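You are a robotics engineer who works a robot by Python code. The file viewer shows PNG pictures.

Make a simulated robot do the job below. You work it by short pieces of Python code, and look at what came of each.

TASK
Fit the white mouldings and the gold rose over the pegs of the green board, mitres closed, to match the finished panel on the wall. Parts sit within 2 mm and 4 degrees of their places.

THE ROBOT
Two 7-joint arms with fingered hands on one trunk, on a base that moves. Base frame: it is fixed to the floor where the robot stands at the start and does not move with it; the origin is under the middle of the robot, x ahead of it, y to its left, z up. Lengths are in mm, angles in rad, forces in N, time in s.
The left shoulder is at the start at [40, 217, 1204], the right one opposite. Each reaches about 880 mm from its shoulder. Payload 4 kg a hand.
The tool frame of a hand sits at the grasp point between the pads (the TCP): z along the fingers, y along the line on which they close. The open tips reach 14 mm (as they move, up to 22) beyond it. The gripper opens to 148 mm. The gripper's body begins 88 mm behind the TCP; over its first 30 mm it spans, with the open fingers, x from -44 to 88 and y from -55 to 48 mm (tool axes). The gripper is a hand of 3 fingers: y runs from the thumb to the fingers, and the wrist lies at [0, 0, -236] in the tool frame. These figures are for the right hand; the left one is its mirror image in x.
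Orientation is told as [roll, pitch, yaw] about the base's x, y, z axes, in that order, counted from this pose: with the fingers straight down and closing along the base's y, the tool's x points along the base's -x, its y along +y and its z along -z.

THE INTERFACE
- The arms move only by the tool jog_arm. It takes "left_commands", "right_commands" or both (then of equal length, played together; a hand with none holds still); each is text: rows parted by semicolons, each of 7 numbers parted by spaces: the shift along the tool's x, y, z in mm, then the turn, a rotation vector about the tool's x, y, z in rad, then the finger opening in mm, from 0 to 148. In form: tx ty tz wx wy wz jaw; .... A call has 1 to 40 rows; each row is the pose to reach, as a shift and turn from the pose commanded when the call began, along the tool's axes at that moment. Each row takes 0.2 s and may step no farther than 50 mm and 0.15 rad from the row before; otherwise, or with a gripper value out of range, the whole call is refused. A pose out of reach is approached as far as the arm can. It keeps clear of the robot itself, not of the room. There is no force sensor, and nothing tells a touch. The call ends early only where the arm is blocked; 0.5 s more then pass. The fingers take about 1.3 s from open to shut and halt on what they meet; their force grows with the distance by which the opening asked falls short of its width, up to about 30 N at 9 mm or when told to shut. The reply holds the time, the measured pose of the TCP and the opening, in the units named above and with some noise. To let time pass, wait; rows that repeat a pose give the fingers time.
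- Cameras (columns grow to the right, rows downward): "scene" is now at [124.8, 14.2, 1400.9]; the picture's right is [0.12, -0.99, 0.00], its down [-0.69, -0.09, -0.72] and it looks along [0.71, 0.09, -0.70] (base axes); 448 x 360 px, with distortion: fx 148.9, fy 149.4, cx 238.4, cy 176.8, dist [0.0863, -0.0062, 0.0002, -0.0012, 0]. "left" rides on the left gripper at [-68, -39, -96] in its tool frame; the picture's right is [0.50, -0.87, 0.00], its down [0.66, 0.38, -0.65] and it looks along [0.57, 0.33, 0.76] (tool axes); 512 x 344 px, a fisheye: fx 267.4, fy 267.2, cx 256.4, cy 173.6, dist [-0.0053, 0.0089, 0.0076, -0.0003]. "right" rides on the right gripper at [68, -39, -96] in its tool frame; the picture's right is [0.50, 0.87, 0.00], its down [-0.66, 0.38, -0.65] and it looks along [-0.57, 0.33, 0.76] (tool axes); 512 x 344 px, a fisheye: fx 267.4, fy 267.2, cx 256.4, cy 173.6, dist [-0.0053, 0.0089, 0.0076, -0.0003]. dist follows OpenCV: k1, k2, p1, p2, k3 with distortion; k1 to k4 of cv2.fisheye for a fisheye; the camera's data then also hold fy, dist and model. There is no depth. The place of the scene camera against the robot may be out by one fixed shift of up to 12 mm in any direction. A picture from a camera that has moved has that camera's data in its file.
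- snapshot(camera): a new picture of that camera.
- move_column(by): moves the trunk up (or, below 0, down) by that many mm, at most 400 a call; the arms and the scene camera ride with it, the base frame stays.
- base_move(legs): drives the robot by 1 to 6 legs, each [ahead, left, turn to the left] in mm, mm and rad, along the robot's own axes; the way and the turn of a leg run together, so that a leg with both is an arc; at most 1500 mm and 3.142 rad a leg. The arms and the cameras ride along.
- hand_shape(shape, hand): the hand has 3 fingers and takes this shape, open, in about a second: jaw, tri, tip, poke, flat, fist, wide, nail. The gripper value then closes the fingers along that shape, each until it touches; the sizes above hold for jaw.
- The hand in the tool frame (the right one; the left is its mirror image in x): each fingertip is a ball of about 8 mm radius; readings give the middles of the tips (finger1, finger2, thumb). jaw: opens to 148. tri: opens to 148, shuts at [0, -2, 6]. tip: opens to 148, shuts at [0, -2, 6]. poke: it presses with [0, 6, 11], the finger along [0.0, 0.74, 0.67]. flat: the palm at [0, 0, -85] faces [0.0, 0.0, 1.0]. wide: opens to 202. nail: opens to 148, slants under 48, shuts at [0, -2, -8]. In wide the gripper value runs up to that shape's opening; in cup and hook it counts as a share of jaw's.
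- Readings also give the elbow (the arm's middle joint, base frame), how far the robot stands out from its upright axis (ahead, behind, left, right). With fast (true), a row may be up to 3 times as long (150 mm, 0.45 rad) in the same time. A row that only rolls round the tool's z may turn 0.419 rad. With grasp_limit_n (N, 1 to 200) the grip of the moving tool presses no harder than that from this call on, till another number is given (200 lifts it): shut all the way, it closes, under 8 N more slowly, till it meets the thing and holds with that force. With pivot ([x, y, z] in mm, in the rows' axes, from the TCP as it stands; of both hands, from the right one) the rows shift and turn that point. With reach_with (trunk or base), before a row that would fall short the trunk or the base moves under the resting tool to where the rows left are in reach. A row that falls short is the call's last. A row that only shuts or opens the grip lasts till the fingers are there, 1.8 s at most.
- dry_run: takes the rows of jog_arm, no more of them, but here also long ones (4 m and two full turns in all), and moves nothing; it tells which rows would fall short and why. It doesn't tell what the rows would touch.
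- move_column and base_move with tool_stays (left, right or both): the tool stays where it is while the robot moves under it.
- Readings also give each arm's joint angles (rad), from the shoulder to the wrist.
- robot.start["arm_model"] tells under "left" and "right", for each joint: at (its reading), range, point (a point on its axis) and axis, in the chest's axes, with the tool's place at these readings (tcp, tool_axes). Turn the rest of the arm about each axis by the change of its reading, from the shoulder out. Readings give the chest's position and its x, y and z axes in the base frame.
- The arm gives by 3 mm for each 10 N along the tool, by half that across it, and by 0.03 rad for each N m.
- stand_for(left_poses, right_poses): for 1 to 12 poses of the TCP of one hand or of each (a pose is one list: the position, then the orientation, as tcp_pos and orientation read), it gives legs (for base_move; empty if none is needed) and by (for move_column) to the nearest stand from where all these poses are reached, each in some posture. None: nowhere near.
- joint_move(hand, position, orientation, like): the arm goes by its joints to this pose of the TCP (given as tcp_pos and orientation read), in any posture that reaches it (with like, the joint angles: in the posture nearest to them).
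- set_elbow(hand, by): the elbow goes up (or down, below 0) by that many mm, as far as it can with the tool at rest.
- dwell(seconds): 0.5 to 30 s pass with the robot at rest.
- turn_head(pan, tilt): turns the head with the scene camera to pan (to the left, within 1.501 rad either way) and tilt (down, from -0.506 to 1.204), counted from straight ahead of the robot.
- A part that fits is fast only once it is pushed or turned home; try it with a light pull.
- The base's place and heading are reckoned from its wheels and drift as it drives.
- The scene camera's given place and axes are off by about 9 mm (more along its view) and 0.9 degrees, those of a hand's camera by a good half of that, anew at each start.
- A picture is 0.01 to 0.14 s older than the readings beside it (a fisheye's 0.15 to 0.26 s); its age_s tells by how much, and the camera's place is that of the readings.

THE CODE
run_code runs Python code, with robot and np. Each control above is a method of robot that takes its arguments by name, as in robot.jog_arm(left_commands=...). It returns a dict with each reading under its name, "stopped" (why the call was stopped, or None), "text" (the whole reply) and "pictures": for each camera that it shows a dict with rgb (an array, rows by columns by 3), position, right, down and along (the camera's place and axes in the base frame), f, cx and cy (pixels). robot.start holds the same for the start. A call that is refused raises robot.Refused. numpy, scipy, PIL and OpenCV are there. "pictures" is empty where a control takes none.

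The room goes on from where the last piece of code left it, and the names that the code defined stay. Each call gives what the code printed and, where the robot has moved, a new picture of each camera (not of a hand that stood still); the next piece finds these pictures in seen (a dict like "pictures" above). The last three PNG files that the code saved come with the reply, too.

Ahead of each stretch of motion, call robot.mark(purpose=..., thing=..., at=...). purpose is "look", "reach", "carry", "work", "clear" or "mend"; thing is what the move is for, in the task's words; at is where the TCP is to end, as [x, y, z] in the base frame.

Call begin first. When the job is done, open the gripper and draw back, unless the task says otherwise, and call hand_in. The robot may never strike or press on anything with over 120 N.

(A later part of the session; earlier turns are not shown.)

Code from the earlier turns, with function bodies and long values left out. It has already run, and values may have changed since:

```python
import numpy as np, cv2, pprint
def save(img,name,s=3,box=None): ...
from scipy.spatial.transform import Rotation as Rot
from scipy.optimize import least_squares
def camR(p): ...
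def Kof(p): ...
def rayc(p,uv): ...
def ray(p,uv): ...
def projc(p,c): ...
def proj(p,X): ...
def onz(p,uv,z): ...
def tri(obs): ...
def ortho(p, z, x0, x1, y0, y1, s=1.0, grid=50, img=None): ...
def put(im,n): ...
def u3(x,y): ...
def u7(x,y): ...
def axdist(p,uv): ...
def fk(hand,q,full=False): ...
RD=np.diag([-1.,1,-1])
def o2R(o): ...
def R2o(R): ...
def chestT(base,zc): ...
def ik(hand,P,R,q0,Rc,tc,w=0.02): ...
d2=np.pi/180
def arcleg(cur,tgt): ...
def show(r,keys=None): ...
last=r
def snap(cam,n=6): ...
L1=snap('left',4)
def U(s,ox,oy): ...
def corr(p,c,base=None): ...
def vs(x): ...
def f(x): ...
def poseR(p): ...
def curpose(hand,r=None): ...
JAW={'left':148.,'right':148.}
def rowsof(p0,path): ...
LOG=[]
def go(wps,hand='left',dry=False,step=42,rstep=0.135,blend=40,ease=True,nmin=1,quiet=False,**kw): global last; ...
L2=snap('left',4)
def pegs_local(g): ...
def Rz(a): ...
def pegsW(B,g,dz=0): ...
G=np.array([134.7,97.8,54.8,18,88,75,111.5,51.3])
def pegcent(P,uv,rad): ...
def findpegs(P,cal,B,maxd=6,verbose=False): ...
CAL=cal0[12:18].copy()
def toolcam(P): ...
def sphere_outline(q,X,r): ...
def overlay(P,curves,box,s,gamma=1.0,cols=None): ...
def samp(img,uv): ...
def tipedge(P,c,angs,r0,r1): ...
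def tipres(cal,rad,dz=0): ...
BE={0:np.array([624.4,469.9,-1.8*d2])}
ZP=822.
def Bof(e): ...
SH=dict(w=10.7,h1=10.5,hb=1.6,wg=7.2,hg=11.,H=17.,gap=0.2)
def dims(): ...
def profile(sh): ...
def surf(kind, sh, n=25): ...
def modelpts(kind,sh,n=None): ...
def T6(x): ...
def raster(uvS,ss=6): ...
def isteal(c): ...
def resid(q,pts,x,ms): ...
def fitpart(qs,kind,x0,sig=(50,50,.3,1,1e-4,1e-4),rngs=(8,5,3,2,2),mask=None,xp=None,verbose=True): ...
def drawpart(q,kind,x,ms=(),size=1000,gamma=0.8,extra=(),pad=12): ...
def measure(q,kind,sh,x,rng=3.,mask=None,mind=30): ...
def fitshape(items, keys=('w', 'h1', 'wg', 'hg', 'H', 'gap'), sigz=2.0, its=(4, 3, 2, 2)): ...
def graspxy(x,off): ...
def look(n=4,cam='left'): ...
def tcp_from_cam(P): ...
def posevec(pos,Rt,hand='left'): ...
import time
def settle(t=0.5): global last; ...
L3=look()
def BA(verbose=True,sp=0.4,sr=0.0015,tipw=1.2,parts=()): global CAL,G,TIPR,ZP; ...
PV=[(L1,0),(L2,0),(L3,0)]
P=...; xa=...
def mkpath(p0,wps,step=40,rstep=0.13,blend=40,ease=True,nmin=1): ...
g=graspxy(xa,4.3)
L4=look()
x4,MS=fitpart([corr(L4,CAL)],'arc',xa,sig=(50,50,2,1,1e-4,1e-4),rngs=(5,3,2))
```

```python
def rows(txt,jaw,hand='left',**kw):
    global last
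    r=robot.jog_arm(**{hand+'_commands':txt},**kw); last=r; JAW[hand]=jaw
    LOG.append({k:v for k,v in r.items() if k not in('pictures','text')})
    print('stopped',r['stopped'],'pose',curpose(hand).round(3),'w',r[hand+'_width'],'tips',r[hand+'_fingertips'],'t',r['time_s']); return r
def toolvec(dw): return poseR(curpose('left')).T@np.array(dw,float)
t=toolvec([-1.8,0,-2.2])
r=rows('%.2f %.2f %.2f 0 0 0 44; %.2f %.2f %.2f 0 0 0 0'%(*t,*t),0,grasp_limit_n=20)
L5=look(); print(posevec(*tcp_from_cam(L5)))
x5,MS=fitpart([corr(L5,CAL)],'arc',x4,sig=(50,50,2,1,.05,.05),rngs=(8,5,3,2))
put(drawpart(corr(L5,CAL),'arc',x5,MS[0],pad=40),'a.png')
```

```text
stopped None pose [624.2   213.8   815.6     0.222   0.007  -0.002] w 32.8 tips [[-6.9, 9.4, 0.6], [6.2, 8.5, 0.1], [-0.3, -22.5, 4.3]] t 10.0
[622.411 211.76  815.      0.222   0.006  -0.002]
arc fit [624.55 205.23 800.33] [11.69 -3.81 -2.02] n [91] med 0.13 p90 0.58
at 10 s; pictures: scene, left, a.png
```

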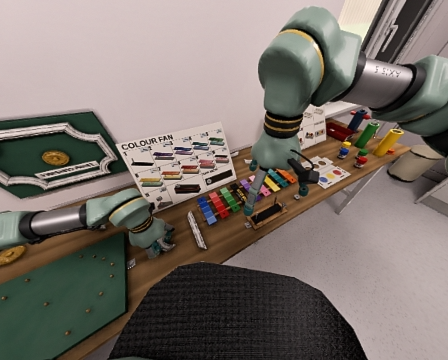

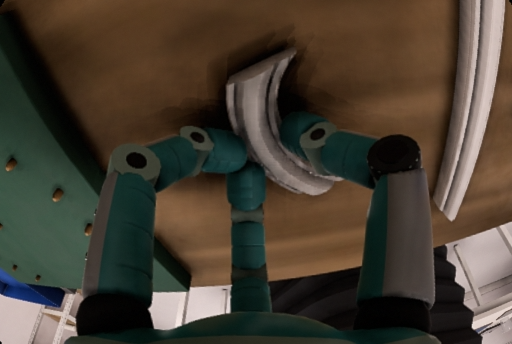

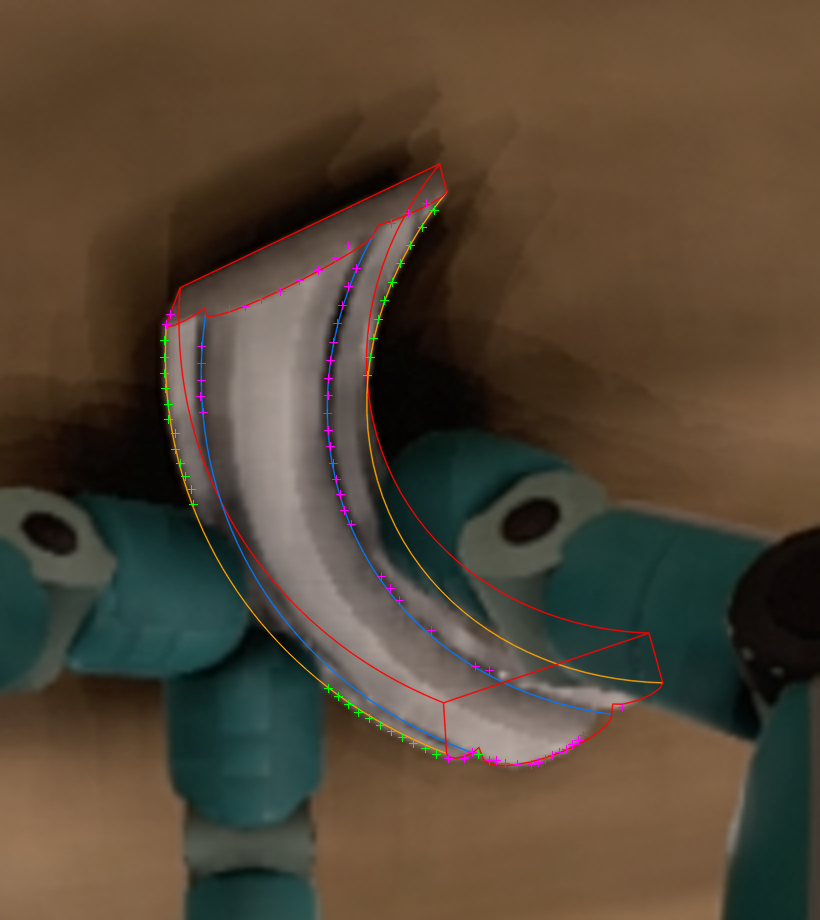

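```python
robot.mark(purpose='mend',thing='white corner moulding',at=[623.5,211,813])
t=toolvec([0,-2.0,-2.4])
r=rows('0 0 0 0 0 0 46; %.2f %.2f %.2f 0 0 0 46'%tuple(t),46)
L6=look(); print(posevec(*tcp_from_cam(L6)))
x6,MS=fitpart([corr(L6,CAL)],'arc',x4,sig=(50,50,2,1,1e-4,1e-4),rngs=(8,5,3,2))
r=rows('0 0 0 0 0 0 0',0,grasp_limit_n=6)
L7=look(); print(posevec(*tcp_from_cam(L7)))
x7,MS=fitpart([corr(L7,CAL)],'arc',x6,sig=(50,50,2,1,.05,.05),rngs=(8,5,3,2))
put(drawpart(corr(L7,CAL),'arc',x7,MS[0],pad=40),'a.png')
```

```text
stopped None pose [624.2   208.8   812.5     0.221  -0.004  -0.005] w 42.1 tips [[-15.7, 8.7, 2.0], [15.7, 8.9, 1.6], [-0.6, -25.9, 3.3]] t 11.8
[624.911 207.972 812.187   0.221  -0.002  -0.004]
arc fit [625.94 204.76 796.87] [11.64 -0.    0.  ] n [120] med 0.15 p90 0.71
stopped None pose [625.    208.6   812.8     0.222  -0.006  -0.004] w 36.7 tips [[-14.0, 8.9, 3.8], [15.1, 8.2, 3.2], [-0.3, -25.6, 3.8]] t 12.6
[623.901 207.596 813.757   0.22   -0.004  -0.005]
arc fit [624.25 200.66 797.96] [11.18 -0.42  1.13] n [109] med 0.19 p90 0.9
at 13 s; pictures: scene, left, a.png
```

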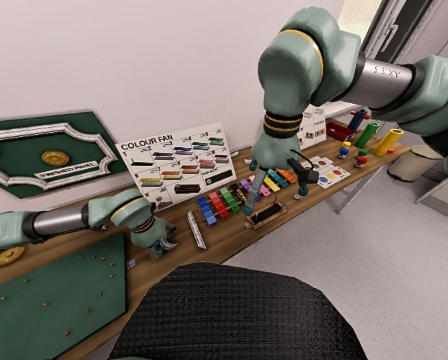

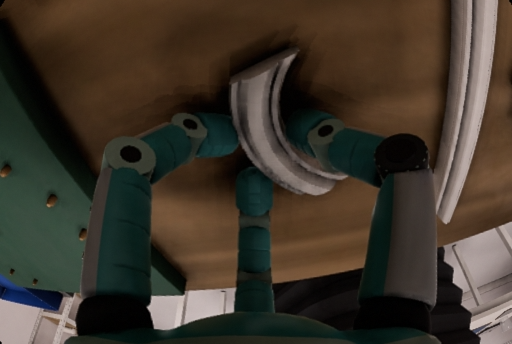

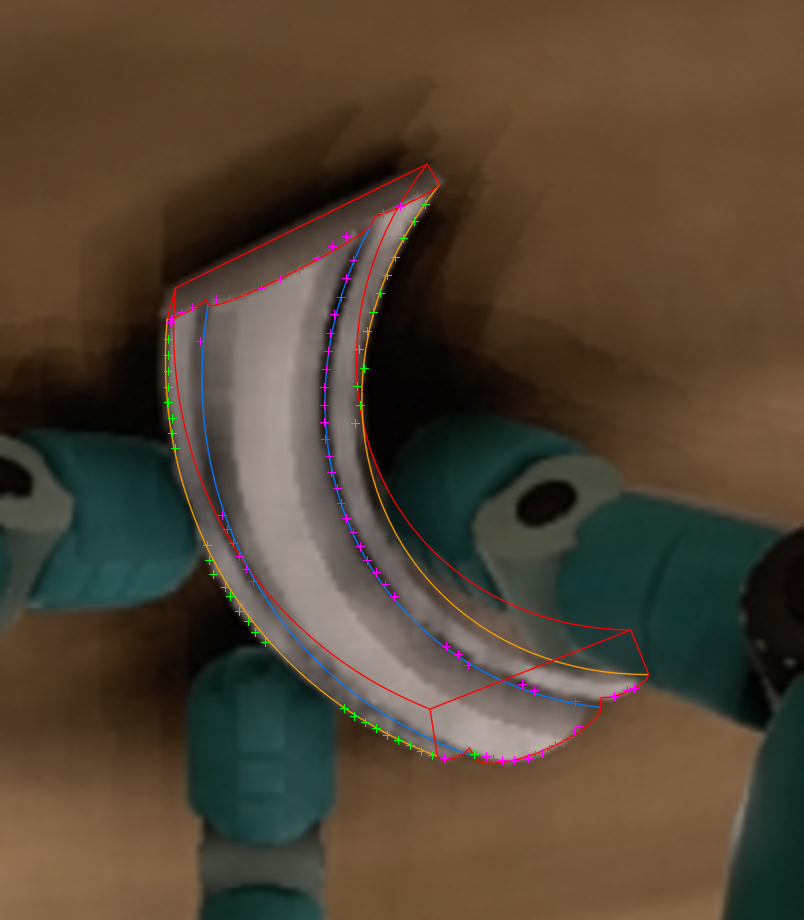

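```python
def slot(name,Bp,zb):
    a,b,r=dims(); k=r/np.sqrt(2)
    S_={'FR':(b-k,-(a-k),45),'NR':(-(b-k),-(a-k),-45),'FL':(b-k,a-k,135),'NL':(-(b-k),a-k,225),'F':(b,0,90),'N':(-b,0,270),'R':(0,-a,0),'L':(0,a,180),'C':(0,0,0)}[name]
    p=Rz(Bp[3])@np.array([S_[0],S_[1],0])+[Bp[0],Bp[1],0]
    return np.array([p[0],p[1],zb,S_[2]*d2+Bp[3],0,0])
# 'hand frame': the tool frame turned so that z is up (equals the world for pose 0)
def handcam(P):
    q=corr(toolcam(P),CAL); q['position']=RD@q['position']
    for k in('right','down','along'): q[k]=RD@q[k]
    return q
def H4(x):
    R,t=T6(x); M=np.eye(4); M[:3,:3]=R; M[:3,3]=t; return M
def x6of(M,yref=0):
    z=M[:3,2]; ax=np.cross([0,0,1],z); n=np.linalg.norm(ax); tv=ax/n*np.arcsin(n) if n>1e-9 else ax
    R_=Rot.from_rotvec(-tv).as_matrix()@M[:3,:3]; y=np.arctan2(R_[1,0],R_[0,0]); y+=2*np.pi*np.round((yref-y)/(2*np.pi))
    return np.r_[M[:3,3],y,tv[:2]]
inv=np.linalg.inv
xh=x6of(inv(H4(posevec(*tcp_from_cam(L7))))@H4(x7)); print(xh)
xh,MS=fitpart([handcam(L7)],'arc',xh,sig=(50,50,2,1,.05,.05),rngs=(3,2,2))
ZB=813.
def handfor(xpart,xh): return x6of(H4(xpart)@inv(H4(xh)),xpart[3]-xh[3])
tg=handfor(slot('FR',Bof(0),ZB+32),np.r_[xh[:4],0,0]); print(tg)
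c=curpose('left')
robot.mark(purpose='carry',thing='white corner moulding',at=[float(tg[0]),float(tg[1]),828])
r=go([[c[0],c[1],868,c[3],0,0,0],[tg[0],tg[1],868,tg[3],0,0,0],np.r_[tg,0]],blend=[35,30],ease=([0.25,0.6],[0.65,0.3,0.08]),step=38)
L8=look(); L8['pegs']=findpegs(L8,CAL,Bof(0),maxd=12,verbose=True)
xh2,MS=fitpart([handcam(L8)],'arc',xh,sig=(50,50,2,1,.05,.05),rngs=(6,3,2,2))
put(drawpart(handcam(L8),'arc',xh2,MS[0],pad=40),'a.png'); save(L8['rgb'],'b.png',3)
```

```text
[ -1.232  -6.757 -15.828  -0.025   0.002   0.024]
arc fit [ -1.32  -6.71 -16.01] [-1.53  0.2   1.67] n [103] med 0.22 p90 0.81
[677.089 383.502 861.013   0.78    0.      0.   ]
rows 10 stopped None pose [675.9   385.8   860.1     0.777   0.009   0.001] err [-1.189  2.298 -0.913 -0.003  0.009  0.001] w 28.1 
 tips [[-13.3, 7.9, 4.0], [13.0, 8.1, 4.6], [-0.2, -23.9, 4.6]] q [0.63, 1.754, -1.189, 2.225, -2.15, 1.236, 0.138] elbow [572.3, 603.2, 1245.3] chest [182.9, 176.8, 1203.4]
0 [-3. -0.] 47 0.0
4 [-1.2  1.1] 52 0.08
5 [ -1.1 -12. ] 93 0.48
6 [-2.   0.3] 54 0.0
7 [-1.7  0.6] 58 0.21
8 [-1.9  0.1] 64 0.2
9 [-1.7  0.3] 56 0.0
10 [-1.7  0.2] 63 0.0
arc fit [  0.29  -7.2  -15.45] [-1.39  0.7   0.3 ] n [95] med 0.18 p90 1.18
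at 15 s; pictures: scene, left, a.png, b.png
```

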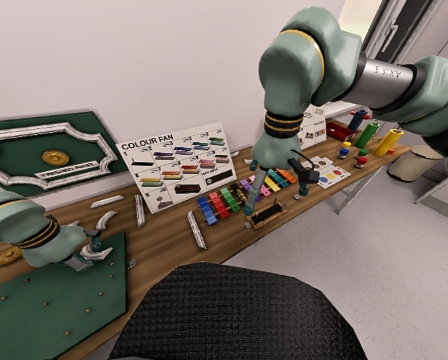

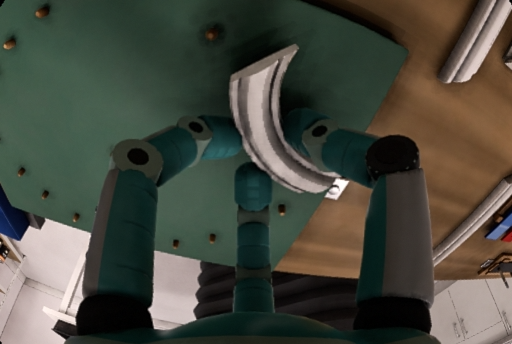

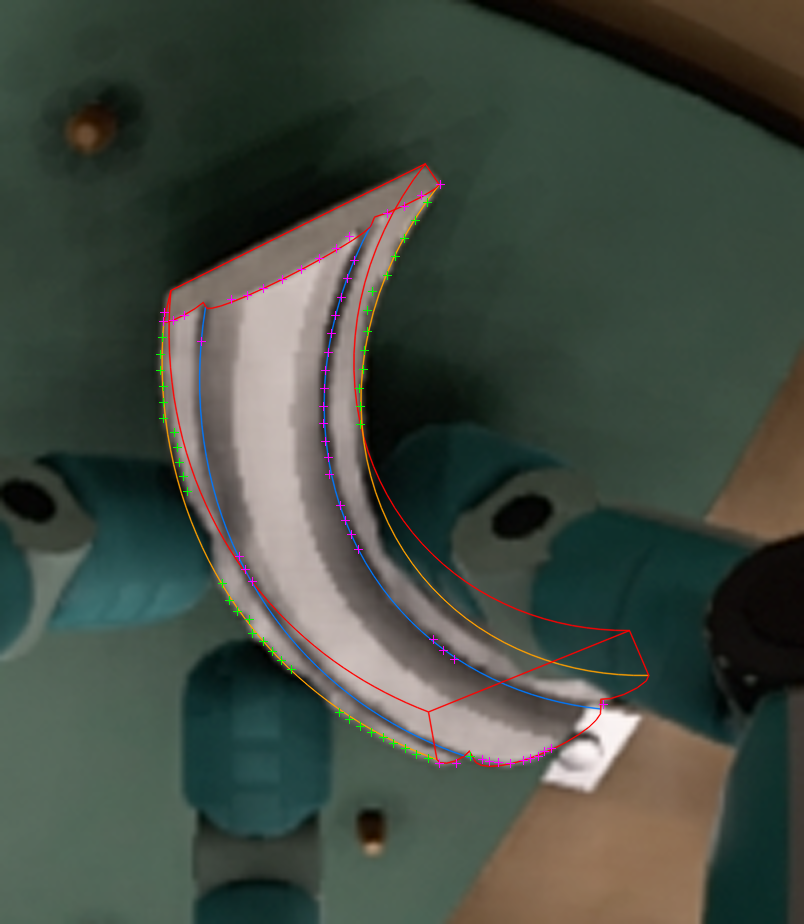

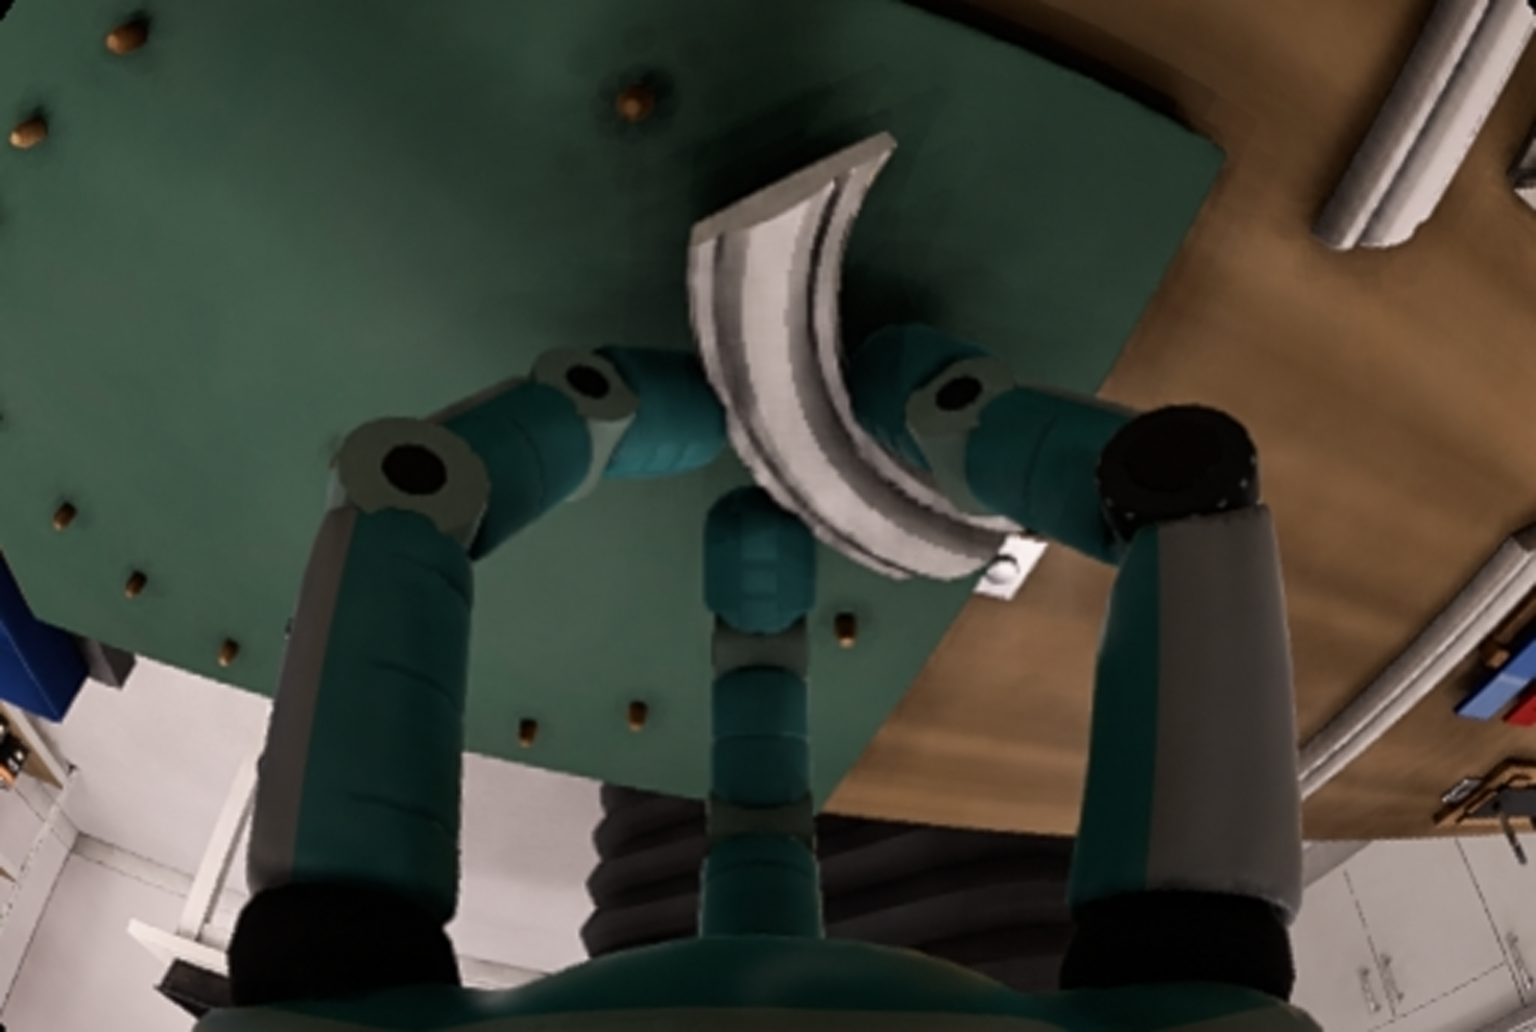

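```python
L8=look(10)
def chroma(f): return (f[...,0]-f[...,1])/(f[...,0]+f[...,1]+12)
tiles=[]
for u in [(634,101),(126,37),(29,132),(846,628),(637,715),(64,516),(135,584),(527,731)]:
    c=np.round(u3(*u)).astype(int); c=np.maximum(c,12)
    w=L8['flt'][c[1]-12:c[1]+12,c[0]-12:c[0]+12]
    a=cv2.resize(np.clip(w*2,0,255).astype(np.uint8),None,fx=8,fy=8,interpolation=cv2.INTER_CUBIC)
    b=cv2.resize(np.clip(chroma(w)*400+128,0,255).astype(np.uint8),None,fx=8,fy=8,interpolation=cv2.INTER_CUBIC)
    tiles.append(np.vstack([a,np.dstack([b]*3)]))
put(np.hstack(tiles),'a.png')
put(cv2.resize(np.clip(chroma(L8['flt'])*400+128,0,255).astype(np.uint8),None,fx=2,fy=2),'b.png')
```

```text
at 15 s; pictures: a.png, b.png
```

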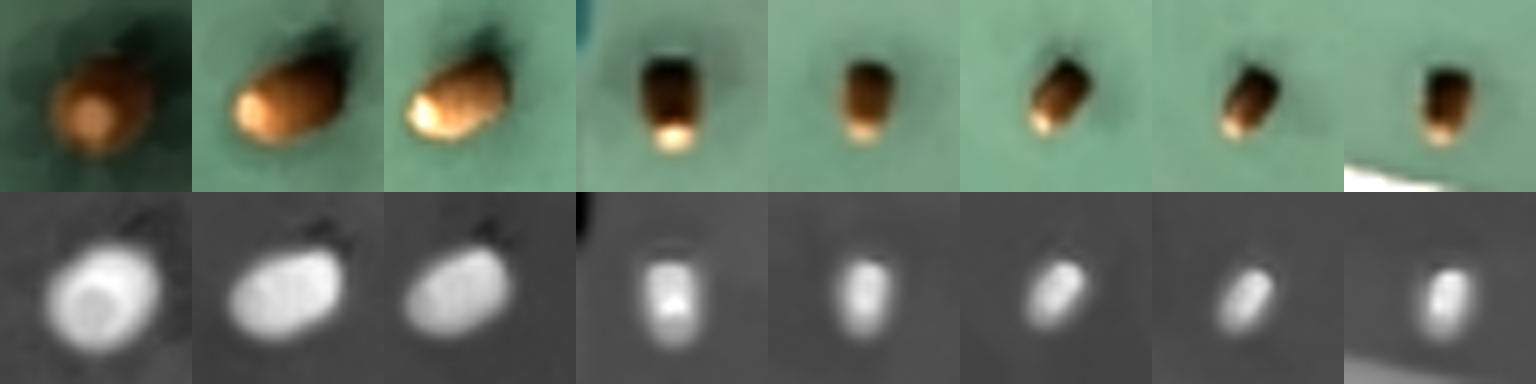

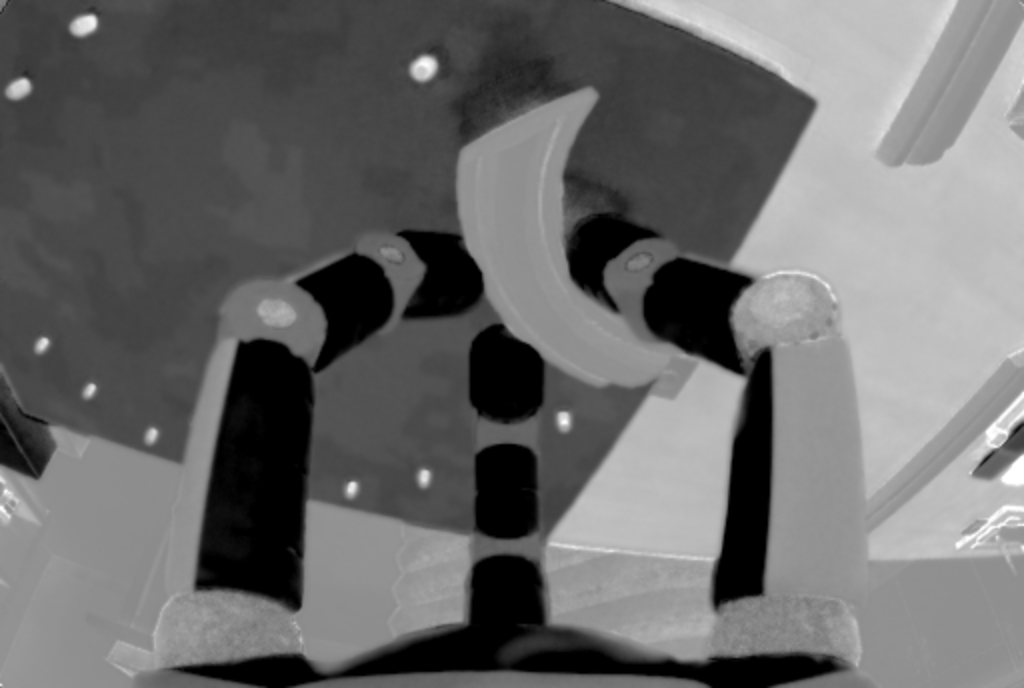

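```python
DIRS=np.c_[np.cos(np.arange(12)*np.pi/6),np.sin(np.arange(12)*np.pi/6)]
PG=np.array([3.,10.,1.5,6.5,0.])  # r,h,top r,cyl h, px bias
_t=np.linspace(0,2*np.pi,20,endpoint=False)
def pegmodel(pg): return np.concatenate([np.c_[r*np.cos(_t),r*np.sin(_t),np.full(20,z)] for r,z in((pg[0],0),(pg[0],pg[3]),(pg[2],pg[1]))])
def pegsupp(q,X,pg):
    M=pegmodel(pg); uv=proj(q,(X[:,None]+M[None]).reshape(-1,3)).reshape(len(X),-1,2)
    return (uv@DIRS.T).max(1)+pg[4]
def pegblobs(P):
    if 'blobs' in P: return P['blobs']
    f=P['flt'] if 'flt' in P else P['rgb'].astype(np.float32); ch=chroma(f); s=4
    up=cv2.resize(ch,None,fx=s,fy=s,interpolation=cv2.INTER_CUBIC)
    n,lab,stt,cen=cv2.connectedComponentsWithStats((up>0.0).astype(np.uint8)); out=[]
    for k in range(1,n):
        x,y,w,h,a=stt[k]
        if not(4*16<a<450*16) or x<4 or y<4 or x+w>up.shape[1]-4 or y+h>up.shape[0]-4: continue
        sl=np.s_[max(0,y-16):y+h+16,max(0,x-16):x+w+16]; m=(lab[sl]==k).astype(np.uint8)
        ring=(cv2.dilate(m,np.ones((19,19)))-cv2.dilate(m,np.ones((13,13))))>0
        rv=up[sl][ring]
        if up[sl][m>0].max()<0.12 or np.mean((rv<-0.05)&(rv>-0.25))<0.85: continue
        yy,xx=np.nonzero(lab==k); pts=(np.c_[xx,yy]+.5)/s-.5
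        out.append((pts.mean(0),(pts@DIRS.T).max(0)+0.5/s,a/16))
    P['blobs']=out; return out
def pegsBase(be,g,zb): return pegsW(np.array([be[0],be[1],zb,be[2]]),g)
def matchpegs(P,q,X,maxd=7,verbose=False):
    bl=pegblobs(P); out={}
    if not bl: return out
    sp=pegsupp(q,X,PG); cen=sp@DIRS/6; C=np.array([b[0] for b in bl])
    for i in range(len(X)):
        if (X[i]-q['position'])@q['along']<0: continue
        k=np.argmin(np.linalg.norm(C-cen[i],axis=1)); d=C[k]-cen[i]
        if np.linalg.norm(d)>maxd: continue
        e=bl[k][1]-sp[i]; e=e-DIRS@(e@DIRS/6)
        if verbose: print(i,d.round(1),e.mean().round(2),np.abs(e-e.mean()).max().round(2))
        if np.abs(e-e.mean()).max()<1.0 and abs(e.mean())<1.0: out[i]=bl[k][1]
    return out
def BA2(verbose=True,sp=0.7,sr=0.002,tipw=1.2):
    global CAL,G,ZB,PG
    eps=sorted({e for _,e in PV}); nb=21+3*len(eps)
    x0=np.r_[CAL,9.4,G,ZB,PG,np.concatenate([BE[e] for e in eps]),np.concatenate([P.get('dv',np.zeros(6)) for P,_ in PV])]
    def f(x):
        cal=x[:6]; g=x[7:15]; r=[]
        for k,(P,e) in enumerate(PV):
            dv=x[nb+6*k:][:6]; q=corr(P,cal+dv); ids=list(P['sup'])
            if ids: r.append(((pegsupp(q,pegsBase(x[21+3*eps.index(e):][:3],g,x[15])[ids],x[16:21])-np.array([P['sup'][i] for i in ids]))/0.55).ravel())
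            r.append(np.r_[dv[:3]/P.get('sp',sp),dv[3:]/P.get('sr',sr)])
        r.append(np.concatenate(tipres(cal,x[6]))/tipw); r.append(np.r_[cal[:3]/4,cal[3:]/0.008]); r.append((x[16:21]-[3,10,1.5,6.5,0])/[1,3,.5,2,.5])
        return np.concatenate(r)
    s=least_squares(f,x0,loss='soft_l1',x_scale='jac',max_nfev=30); x=s.x
    CAL=x[:6].copy(); G=x[7:15].copy(); ZB=x[15]; PG=x[16:21].copy()
    for i,e in enumerate(eps): BE[e]=x[21+3*i:][:3].copy()
    dv=x[nb:].reshape(-1,6)
    for (P,_),d in zip(PV,dv): P['dv']=d
    sd=np.sqrt(np.diag(np.linalg.inv(s.jac.T@s.jac)))
    if verbose:
        print('cal',CAL[:3],CAL[3:]*1000,'sd',sd[:3],sd[3:6]*1000); print('G',G,sd[7],'ZB',ZB,sd[15],'PG',PG,sd[16:21]); print(BE,'rms px',0.55*np.sqrt(np.mean(s.fun**2)))
        print((dv*[1,1,1,1000,1000,1000]).round(1))
PV=[(P,0) for P in(L1,L2,L3,L4,L5,L7,L8)]
for P,e in PV:
    P['sup']=matchpegs(P,corr(P,CAL+P.get('dv',0)),pegsBase(BE[e],G,ZB)); print(list(P['sup']))
BA2()
```

```text
[0, 1, 2, 3, 4, 5, 6, 7]
[0, 1, 2, 4, 5, 6, 9, 10, 11, 16]
[2, 8, 9, 10, 16]
[2, 8]
[2, 3, 8, 9]
[3, 8]
[0, 4, 6, 7, 8, 9, 10, 14, 15]
cal [ 0.858  3.051 -1.475] [-1.946  1.731 -3.289] sd [0.372 0.478 0.692] [1.524 2.182 2.096]
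G [134.238  97.504  54.773  17.947  87.732  74.679 111.507  50.993] 0.5066615177125928 ZB 815.1415699776038 0.9500057341181457 PG [ 3.334  8.004  2.054  5.923 -0.504] [0.094 0.28  0.258 0.322 0.085]
{0: array([622.559, 478.395,  -0.032])} rms px 0.29360002828221665
[[ 2.3  0.2  0.2 -1.7  2.6 -0.4]
 [-0.4 -1.6  0.1  0.1 -0.9 -0.1]
 [-0.4  0.6 -0.4 -0.7 -1.2 -0.4]
 [ 0.4 -0.2  0.8  0.5  0.7  1. ]
 [-0.8 -0.2 -0.5  0.1 -0.6 -0.2]
 [ 0.4 -0.2  0.3 -0.1  0.8 -0.6]
 [ 0.2  0.1 -0.3  0.5  0.2  0.1]]
at 15 s; pictures: none, as the robot has not moved
```

```python
measure0=measure
def measure(q,kind,sh,x,rng=3.,mask=None):
    out=[m for m in measure0(q,kind,sh,x,rng,mask)]
    f=q['flt'] if 'flt' in q else q['rgb'].astype(np.float32); Hh,Ww=f.shape[:2]; ch=chroma(f)
    S,pts=modelpts(kind,sh); R,t=T6(x); uv=proj(q,pts@R.T+t); m,n=S.shape[:2]
    sd,lo,ss=raster(uv[:m*n].reshape(m,n,2)); d=samp(sd,(uv-lo)*ss); gy,gx=np.gradient(sd)
    cand=np.where(d>-0.3)[0]; cand=cand[np.argsort(-d[cand])]; ts=np.arange(-rng-3.5,rng+3.51,0.2); used=[]; new=[]
    for i in cand:
        u=uv[i]
        if not(6<u[0]<Ww-7 and 6<u[1]<Hh-7) or (mask is not None and mask[int(round(u[1])),int(round(u[0]))]): continue
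        if used and np.min(np.linalg.norm(np.array(used)-u,axis=1))<1.8: continue
        used.append(u); w=((u-lo)*ss)[None]; nn=np.array([samp(gx,w)[0],samp(gy,w)[0]]); nn/=np.linalg.norm(nn)+1e-9
        line=u+np.outer(ts,nn); c=samp(ch,line); best=None
        for lev,sg in((-0.045,-1),(0.125,1)):
            v=sg*(c-lev); ks=np.where((v[:-1]<0)&(v[1:]>=0))[0]
            for k in ks:
                if abs(ts[k])>rng+0.8 or k<13 or k>len(ts)-13: continue
                ci,co=c[k-12],c[k+11]
                if not(-0.02<ci<0.11): continue
                if (sg<0 and not -0.22<co<-0.08) or (sg>0 and not co>0.14): continue
                if best is None or abs(ts[k])<abs(ts[best]): best=k
        if best is None: continue
        k=best; col=samp(f,line[k-12:k+12]); Ci,Co=col[1],col[-2]
        if isteal(Co) or np.linalg.norm(Ci-Co)<14: continue
        a=(col-Co)@(Ci-Co)/np.sum((Ci-Co)**2); kk=np.where((a[:-1]>0.5)&(a[1:]<=0.5))[0]
        if len(kk)!=1: continue
        kk=kk[0]; e=line[k-12+kk]+nn*0.2*(a[kk]-0.5)/(a[kk]-a[kk+1])
        new.append((i,e,nn,0.8,3))
    have={m_[0] for m_ in out}
    return out+[m_ for m_ in new if m_[0] not in have]
def boardinhand(P,e,verbose=True,sp=3.0):
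    h=0.5*(posevec(*tcp_from_cam(P))+curpose('left',P['rd'])); q=handcam(P)
    x0=x6of(inv(H4(h))@H4([BE[e][0],BE[e][1],ZB,BE[e][2],0,0]),BE[e][2]-h[3]); L=np.c_[pegs_local(G),np.zeros(17)]; x=x0
    for md in(12,4):
        R,t=T6(x); sup=matchpegs(P,q,L@R.T+t,maxd=md); ids=list(sup); ob=np.array([sup[i] for i in ids])
        def f(y):
            R,t=T6(y); return np.r_[((pegsupp(q,L[ids]@R.T+t,PG)-ob)/0.55).ravel(),(y-x0)/[10,10,sp,.03,.003,.003]]
        s=least_squares(f,x,loss='soft_l1',x_scale=[1,1,1,.01,.01,.01]); x=s.x
    rr=(s.fun[:-6].reshape(-1,12)*.55)@DIRS/6; sd=np.sqrt(np.diag(inv(s.jac.T@s.jac)))
    if verbose: print('pegs',ids,'res',np.abs(rr).max(1).round(1),'vs prior',(x-x0).round(3),'sd',sd[:3].round(2))
    P['sup']=sup
    return x
def slotL(name): return slot(name,np.zeros(4),0.)
def holes(kind):
    a,b,r=dims()
    if kind=='arc':
        hs=np.hypot(G[4]-G[6],G[5]-G[7])/2; y=np.sqrt(r*r-hs*hs)-r; return np.array([[-hs,y,0],[hs,y,0]])
    hs=G[2] if kind=='long' else G[3]; return np.array([[-hs,0,0],[hs,0,0]])
def relerr(P,kind,name,xh,e,rngs=(5,3,2,2),draw=True,sig=(5,5,2,.2,.03,.03),mask=None):
    xb=boardinhand(P,e); q=handcam(P)
    xh,MS=fitpart([q],kind,xh,sig=sig,rngs=rngs,mask=mask)
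    Ms=H4(xb)@H4(slotL(name)); rel=inv(Ms)@H4(xh); xr=x6of(rel,xh[3]-x6of(Ms,xh[3])[3])
    hl=holes(kind); he=hl@rel[:3,:3].T+rel[:3,3]-hl
    print('part in slot frame',xr[:3].round(2),(xr[3:]/d2).round(2),'holes',he.round(2).tolist())
    if draw:
        R,t=T6(xb); X=np.c_[pegs_local(G),np.zeros(17)]@R.T+t; S,_=modelpts(kind,SH)
        ex=[proj(q,np.r_[S[0],S[-1][::-1],S[0][:1]]@Ms[:3,:3].T+Ms[:3,3])]
        put(drawpart(q,kind,xh,MS[0],pad=25,extra=ex),'a.png')
    return xh,Ms,xr
xs,MS=fitshape([([handcam(P)],'arc',x) for P,x in((L8,xh2),)]+[([corr(L3,CAL+L3['dv']),corr(L2,CAL+L2['dv']),corr(L4,CAL+L4['dv'])],'arc',xa)],its=(3,2,2))
xh,Ms,xr=relerr(L8,'arc','FR',xs[0],0)
```

```text
{'w': 10.72, 'h1': 9.2, 'hb': 1.6, 'wg': 6.64, 'hg': 11.3, 'H': 15.62, 'gap': 0.23} [array([ -0.37,  -6.86, -15.84,  -1.55]), array([623.22, 208.63, 798.04,  12.89])] med 0.21260099473950353
pegs [0, 4, 6, 7, 8, 9, 10, 14, 15] res [0.2 0.2 0.2 0.  0.1 0.1 0.1 0.1 0.2] vs prior [ 0.169 -0.031  0.215 -0.     0.001 -0.   ] sd [0.08 0.11 0.13]
arc fit [ -0.2   -6.93 -15.49] [-1.42  0.97 -0.07] n [122] med 0.19 p90 0.99
part in slot frame [ 1.37  1.63 28.85] [-0.01  1.32 -0.29] holes [[1.37, 1.64, 28.7], [1.37, 1.63, 28.87]]
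at 15 s; pictures: a.png
```

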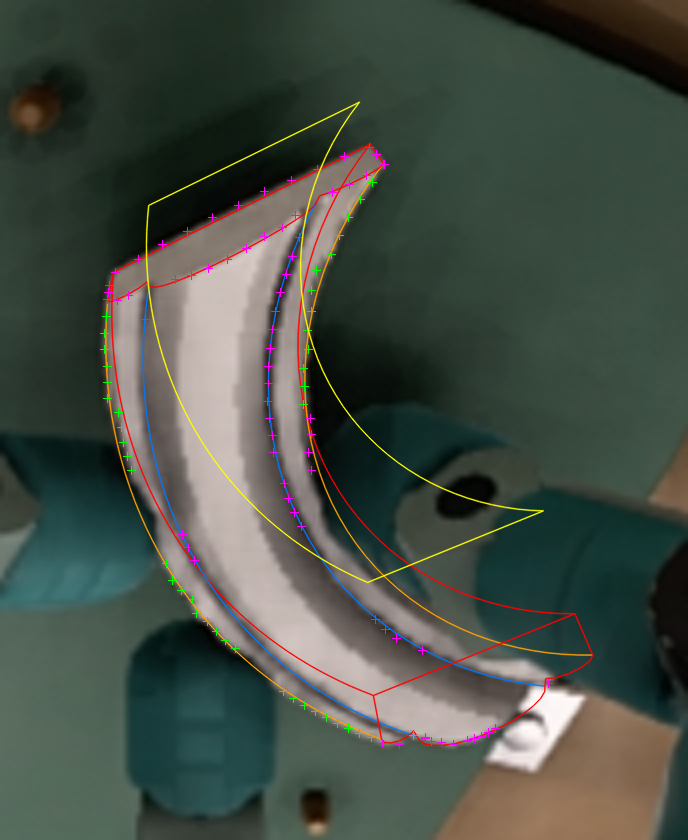

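```python
def corrrows(Ms,xh,xr,h,fr,jaw=0,tg=0.5,off=(0,0),lat=None):
    # move so that the part is h above its seat; fr: share of the way down per row; lat: share of the sideways correction per row
    out=[]; lat=lat if lat is not None else [min(1,f*1.5) for f in fr]
    for f,l in zip(fr,lat):
        y=xr.copy(); y[:2]=xr[:2]+(np.array(off)-xr[:2])*l; y[2]=xr[2]+(h-xr[2])*f
        y[3]=xr[3]+(np.round(xr[3]/(2*np.pi))*2*np.pi-xr[3])*l; y[4:]=xr[4:]*(1-tg*l)
        D=Ms@H4(y)@inv(H4(xh)); t=RD@D[:3,3]; w=RD@Rot.from_matrix(D[:3,:3]).as_rotvec()
        out.append('%.2f %.2f %.2f %.4f %.4f %.4f %.1f'%(*t,*w,jaw))
    return '; '.join(out)
r=rows(corrrows(Ms,xh,xr,11.5,[.45,.8,.96,1]),0)
P=look(8); xh,Ms,xr=relerr(P,'arc','FR',xh,0); PV.append((P,0))
```

```text
stopped None pose [675.6   383.    841.4     0.786   0.003  -0.007] w 28.5 tips [[-13.0, 7.7, 5.7], [13.0, 8.1, 4.6], [-0.2, -23.9, 4.6]] t 16.5
pegs [0, 4, 6, 7, 8, 9, 10, 15, 16] res [0.2 0.1 0.2 0.2 0.  0.1 0.  0.2 0.3] vs prior [-0.869 -1.206 -0.565  0.001  0.001  0.001] sd [0.08 0.1  0.12]
arc fit [ -0.07  -7.01 -15.41] [-2.06  0.49  0.25] n [121] med 0.2 p90 1.36
part in slot frame [-0.44  0.35 11.66] [-0.25  0.29 -0.13] holes [[-0.45, 0.42, 11.61], [-0.45, 0.28, 11.69]]
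at 16 s; pictures: scene, left, a.png
```

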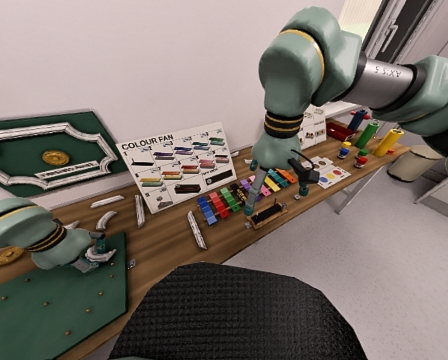

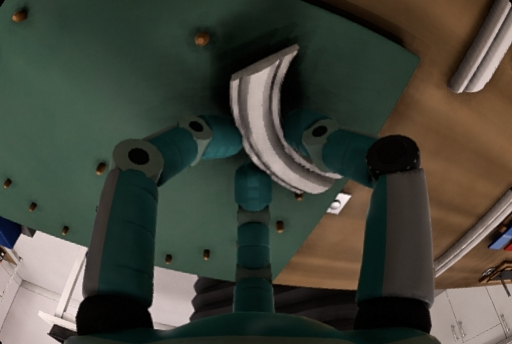

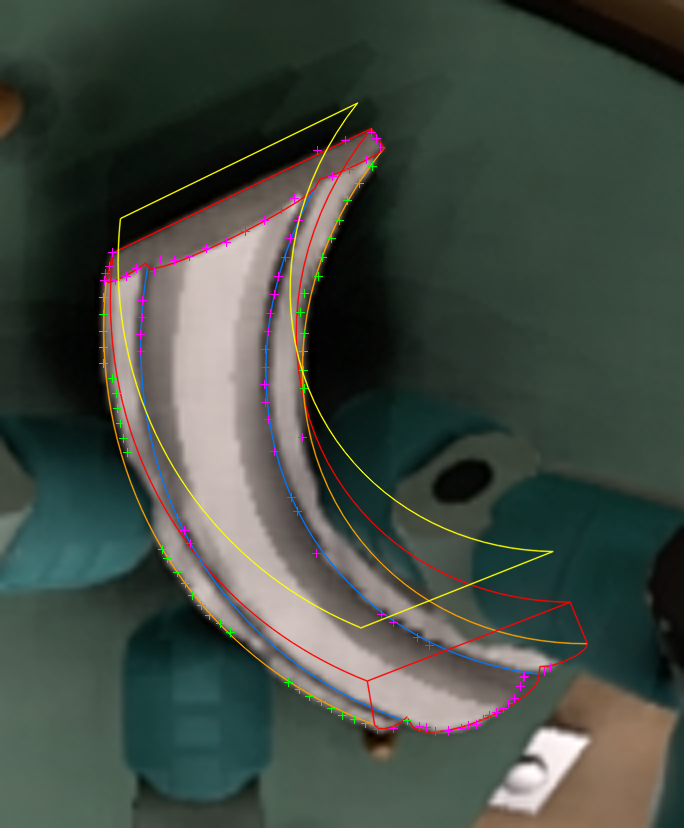

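```python
robot.mark(purpose='work',thing='white corner moulding',at=[676,383,829])
r=rows(corrrows(Ms,xh,xr,-1.5,[.25,.5,.75,.95,1],lat=[.8,1,1,1,1]),0)
P=look(8); xh,Ms,xr=relerr(P,'arc','FR',xh,0,rngs=(8,5,3,2,2))
```

```text
stopped None pose [676.7   382.7   832.5     0.787  -0.009  -0.006] w 28.8 tips [[-13.6, 7.6, 4.8], [13.0, 8.1, 4.6], [-0.2, -23.9, 4.6]] t 17.6
pegs [0, 3, 4, 6, 7, 8, 9, 16] res [0.2 0.5 0.1 0.1 0.3 0.1 0.2 0.3] vs prior [ 0.618 -0.896 -0.025  0.    -0.004 -0.   ] sd [0.1  0.12 0.18]
arc fit [ -0.21  -7.12 -15.37] [-1.9  -0.24 -0.76] n [123] med 0.19 p90 1.13
part in slot frame [ 0.07 -0.72  1.41] [-0.05 -0.6  -0.68] holes [[0.07, -0.7, 1.23], [0.07, -0.73, 1.64]]
at 18 s; pictures: scene, left, a.png
```

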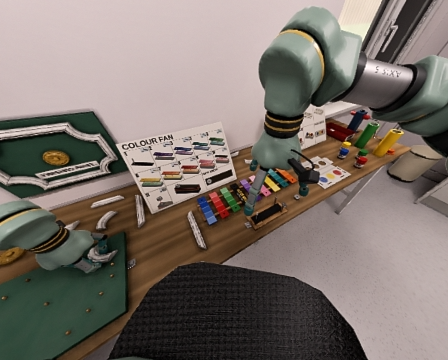

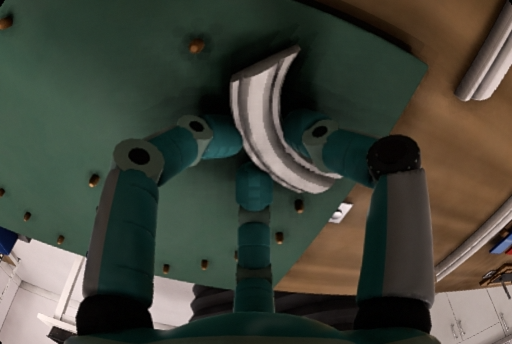

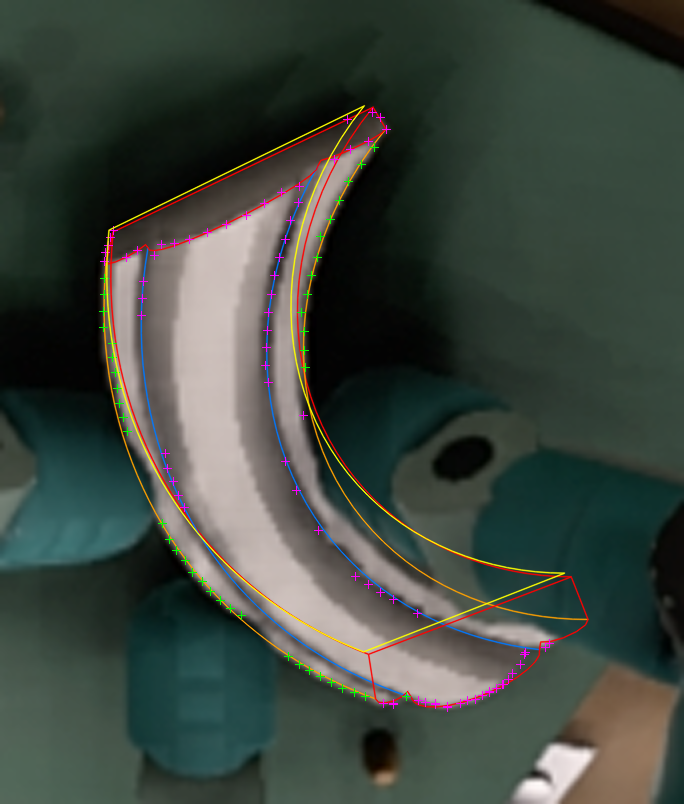

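```python
r=rows('0 0 1.6 0 0 0 0; 0 0 3 0 0 0 0',0)
P=look(8); xh,Ms,xr=relerr(P,'arc','FR',xh,0,rngs=(5,3,2,2))
```

```text
stopped None pose [676.7   382.7   832.2     0.785  -0.007  -0.01 ] w 29.6 tips [[-12.6, 7.2, 4.3], [13.0, 8.1, 4.6], [-0.2, -23.9, 4.6]] t 18.1
pegs [0, 3, 4, 6, 7, 8, 9, 16] res [0.2 0.4 0.3 0.2 0.2 0.2 0.3 0.3] vs prior [-0.523 -1.27   0.258 -0.001 -0.002 -0.001] sd [0.1  0.12 0.18]
arc fit [ -0.23  -7.1  -15.25] [-1.99 -0.57 -0.63] n [110] med 0.16 p90 1.28
part in slot frame [ 0.06 -0.67  0.98] [-0.16 -1.17 -0.65] holes [[0.05, -0.62, 0.85], [0.05, -0.71, 1.23]]
at 18 s; pictures: scene, a.png
```

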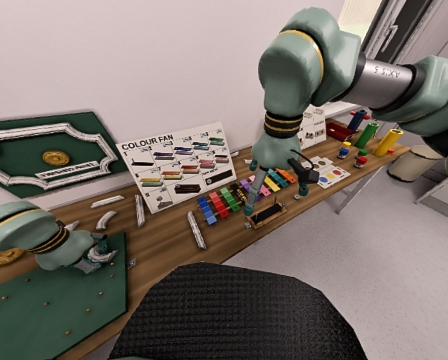

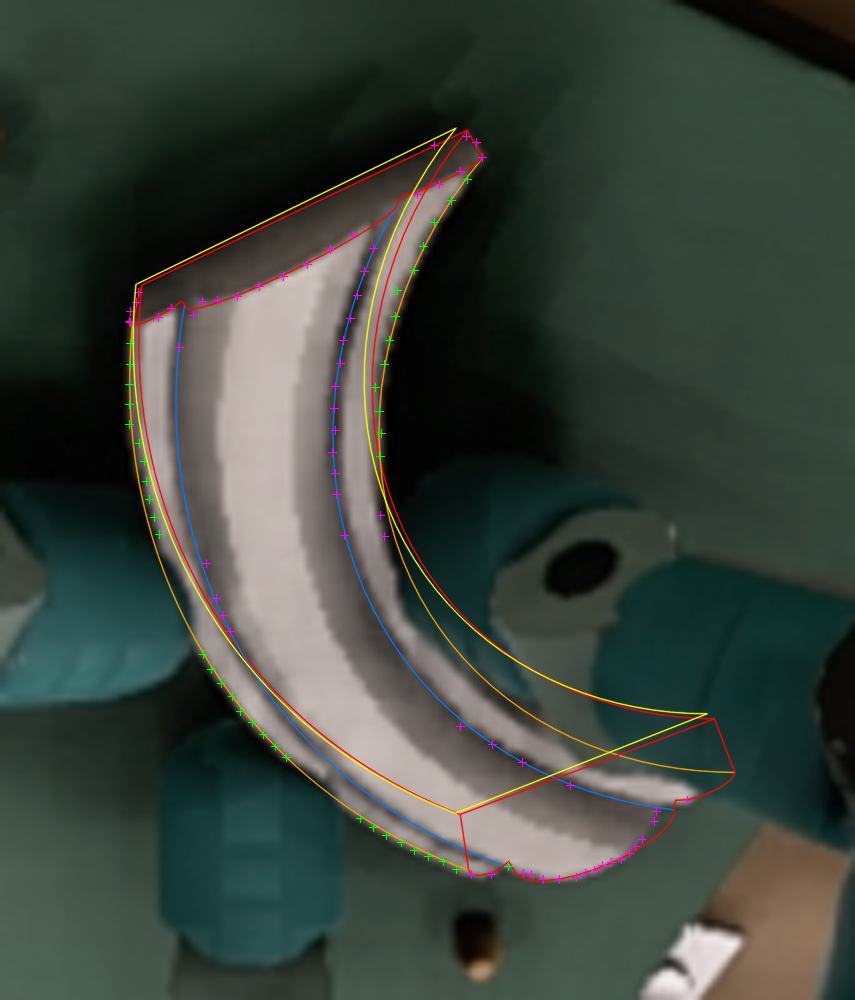

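```python
P['sp']=0.7; PV.append((P,0)); BA2()
PA=P
def cq(P): return corr(P,CAL+P['dv'])
g=lambda P:np.clip(255*(P['flt']/255)**0.55*1.1,0,255).astype(np.uint8)
def cornertiles(X,Ps,s=10,h=16):
    tiles=[]
    for P in Ps:
        u=proj(cq(P),X)[0]; c=np.round(u).astype(int); 
        if not(0<=c[0]<512 and 0<=c[1]<344): continue
        c=np.clip(c,h,[512-h,344-h]); Q=dict(P); Q['rgb']=g(P)
        tiles.append(overlay(Q,[proj(cq(P),np.array(X)+[0,0,dz]) for dz in(0,-16)],(c[0]-h,c[1]-h,c[0]+h,c[1]+h),s))
    return np.hstack(tiles)
c1=Rz(BE[0][2])@[127.5,-160,0]+[BE[0][0],BE[0][1],ZB]; c2=Rz(BE[0][2])@[-127.5,-160,0]+[BE[0][0],BE[0][1],ZB]
put(cornertiles(c1,[L1,L2,L3,L8,PA]),'a.png'); put(cornertiles(c2,[L1,L2,L3,L4,L7]),'b.png'); print(c1,c2)
```

```text
cal [ 0.935  3.004 -1.504] [-2.201  1.219 -3.531] sd [0.337 0.462 0.69 ] [1.268 1.857 1.891]
G [133.628  97.105  54.456  17.85   87.322  74.373 110.989  50.758] 0.4334509161979386 ZB 815.9345171017123 0.8478748389116647 PG [ 3.283  7.716  2.096  5.524 -0.482] [0.068 0.209 0.17  0.292 0.071]
{0: array([623.077, 476.685,  -0.033])} rms px 0.3141861386210886
[[ 2.1 -0.1  0.4 -0.8  2.7  0.2]
 [-0.1 -1.8  0.2  0.3 -0.6  0.4]
 [-0.3  0.5 -0.3 -0.6 -1.  -0.3]
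 [ 0.3 -0.3  0.8  0.6  1.   0.8]
 [-0.7 -0.2 -0.6  0.3 -0.5 -0.1]
 [ 0.4 -0.2  0.4 -0.1  0.9 -0.6]
 [ 1.4  0.3 -0.1 -0.1  0.7  0.5]
 [-0.6  0.2 -0.5  1.1 -0.6  0.7]
 [-0.1 -0.1 -0.1 -1.2 -0.6 -2.7]]
[745.247 312.58  815.935] [490.385 320.964 815.935]
at 18 s; pictures: a.png, b.png
```

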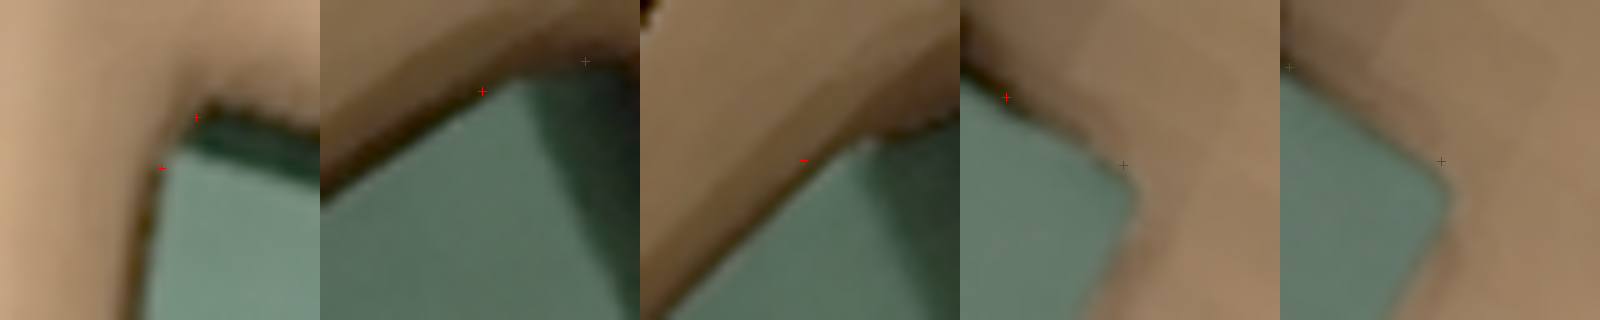

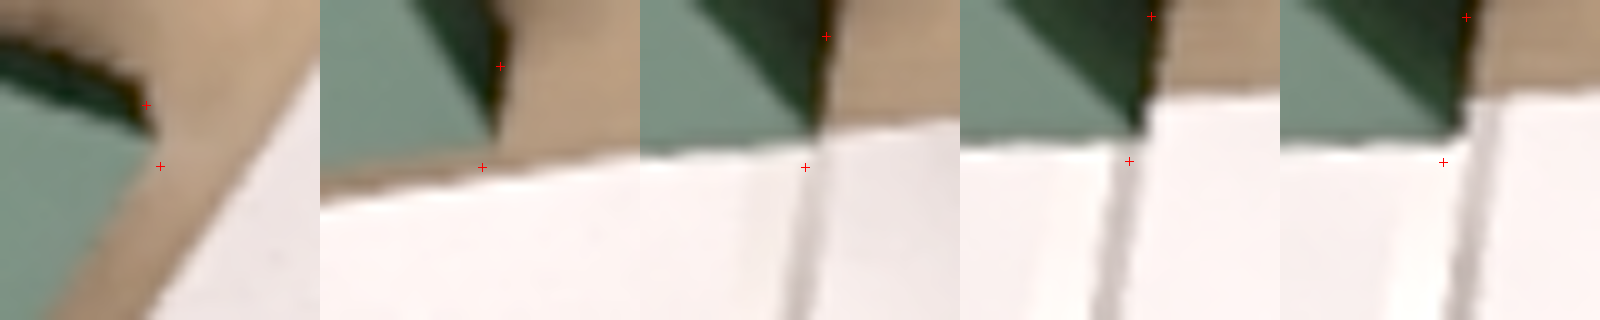

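```python
def tilept(X,P,k,xy,s=10,h=16):
    c=np.clip(np.round(proj(cq(P),X)[0]).astype(int),h,[512-h,344-h]); return (cq(P),(np.array(xy)-[k*2*h*s,0]+.5)/s-.5+c-h)
print('FR top',tri([tilept(c1,P,k,xy) for k,(P,xy) in enumerate(zip([L1,L2,L3,L8,PA],[(174,147),(520,72),(862,136),(1147,188),(1460,180)]))]))
print('NR top',tri([tilept(c2,P,k,xy) for k,(P,xy) in enumerate(zip([L1,L2,L3,L4,L7],[(160,138),(499,147),(819,143),(1146,137),(1460,137)]))]))
print('NR bot',tri([tilept(c2,P,k,xy) for k,(P,xy) in enumerate(zip([L1,L2],[(143,80),(516,32)]))]))
X=tri([tilept(c2,P,k,xy) for k,(P,xy) in enumerate(zip([L1,L2,L3,L4,L7],[(160,138),(499,147),(819,143),(1146,137),(1460,137)]))])[0]
for dz in(14,16,18,20): print(dz,[ (proj(cq(P),X-[0,0,dz])[0]-tilept(c2,P,k,xy)[1]).round(1) for k,(P,xy) in enumerate(zip([L1,L2],[(143,80),(516,32)]))])
```

```text
FR top (array([744.594, 309.518, 814.205]), [array([-0.2, -0.2]), array([0.4, 0.4]), array([-0.6, -0.1]), array([-0.3, -0.1]), array([-0.1,  0.4])])
NR top (array([491.899, 318.195, 814.131]), [array([-0.3,  0.6]), array([-0. , -0.3]), array([ 0.5, -0.1]), array([ 0.2, -0.1]), array([0.2, 0.1])])
NR bot (array([491.376, 318.879, 795.875]), [array([-0.1, -0.1]), array([-0. ,  0.2])])
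14 [array([0.2, 1.1]), array([-0.2,  2.4])]
16 [array([0. , 0.3]), array([0.1, 1.2])]
18 [array([-0.1, -0.4]), array([ 0.3, -0. ])]
20 [array([-0.3, -1.1]), array([ 0.5, -1.2])]
at 18 s; pictures: none, as the robot has not moved
```

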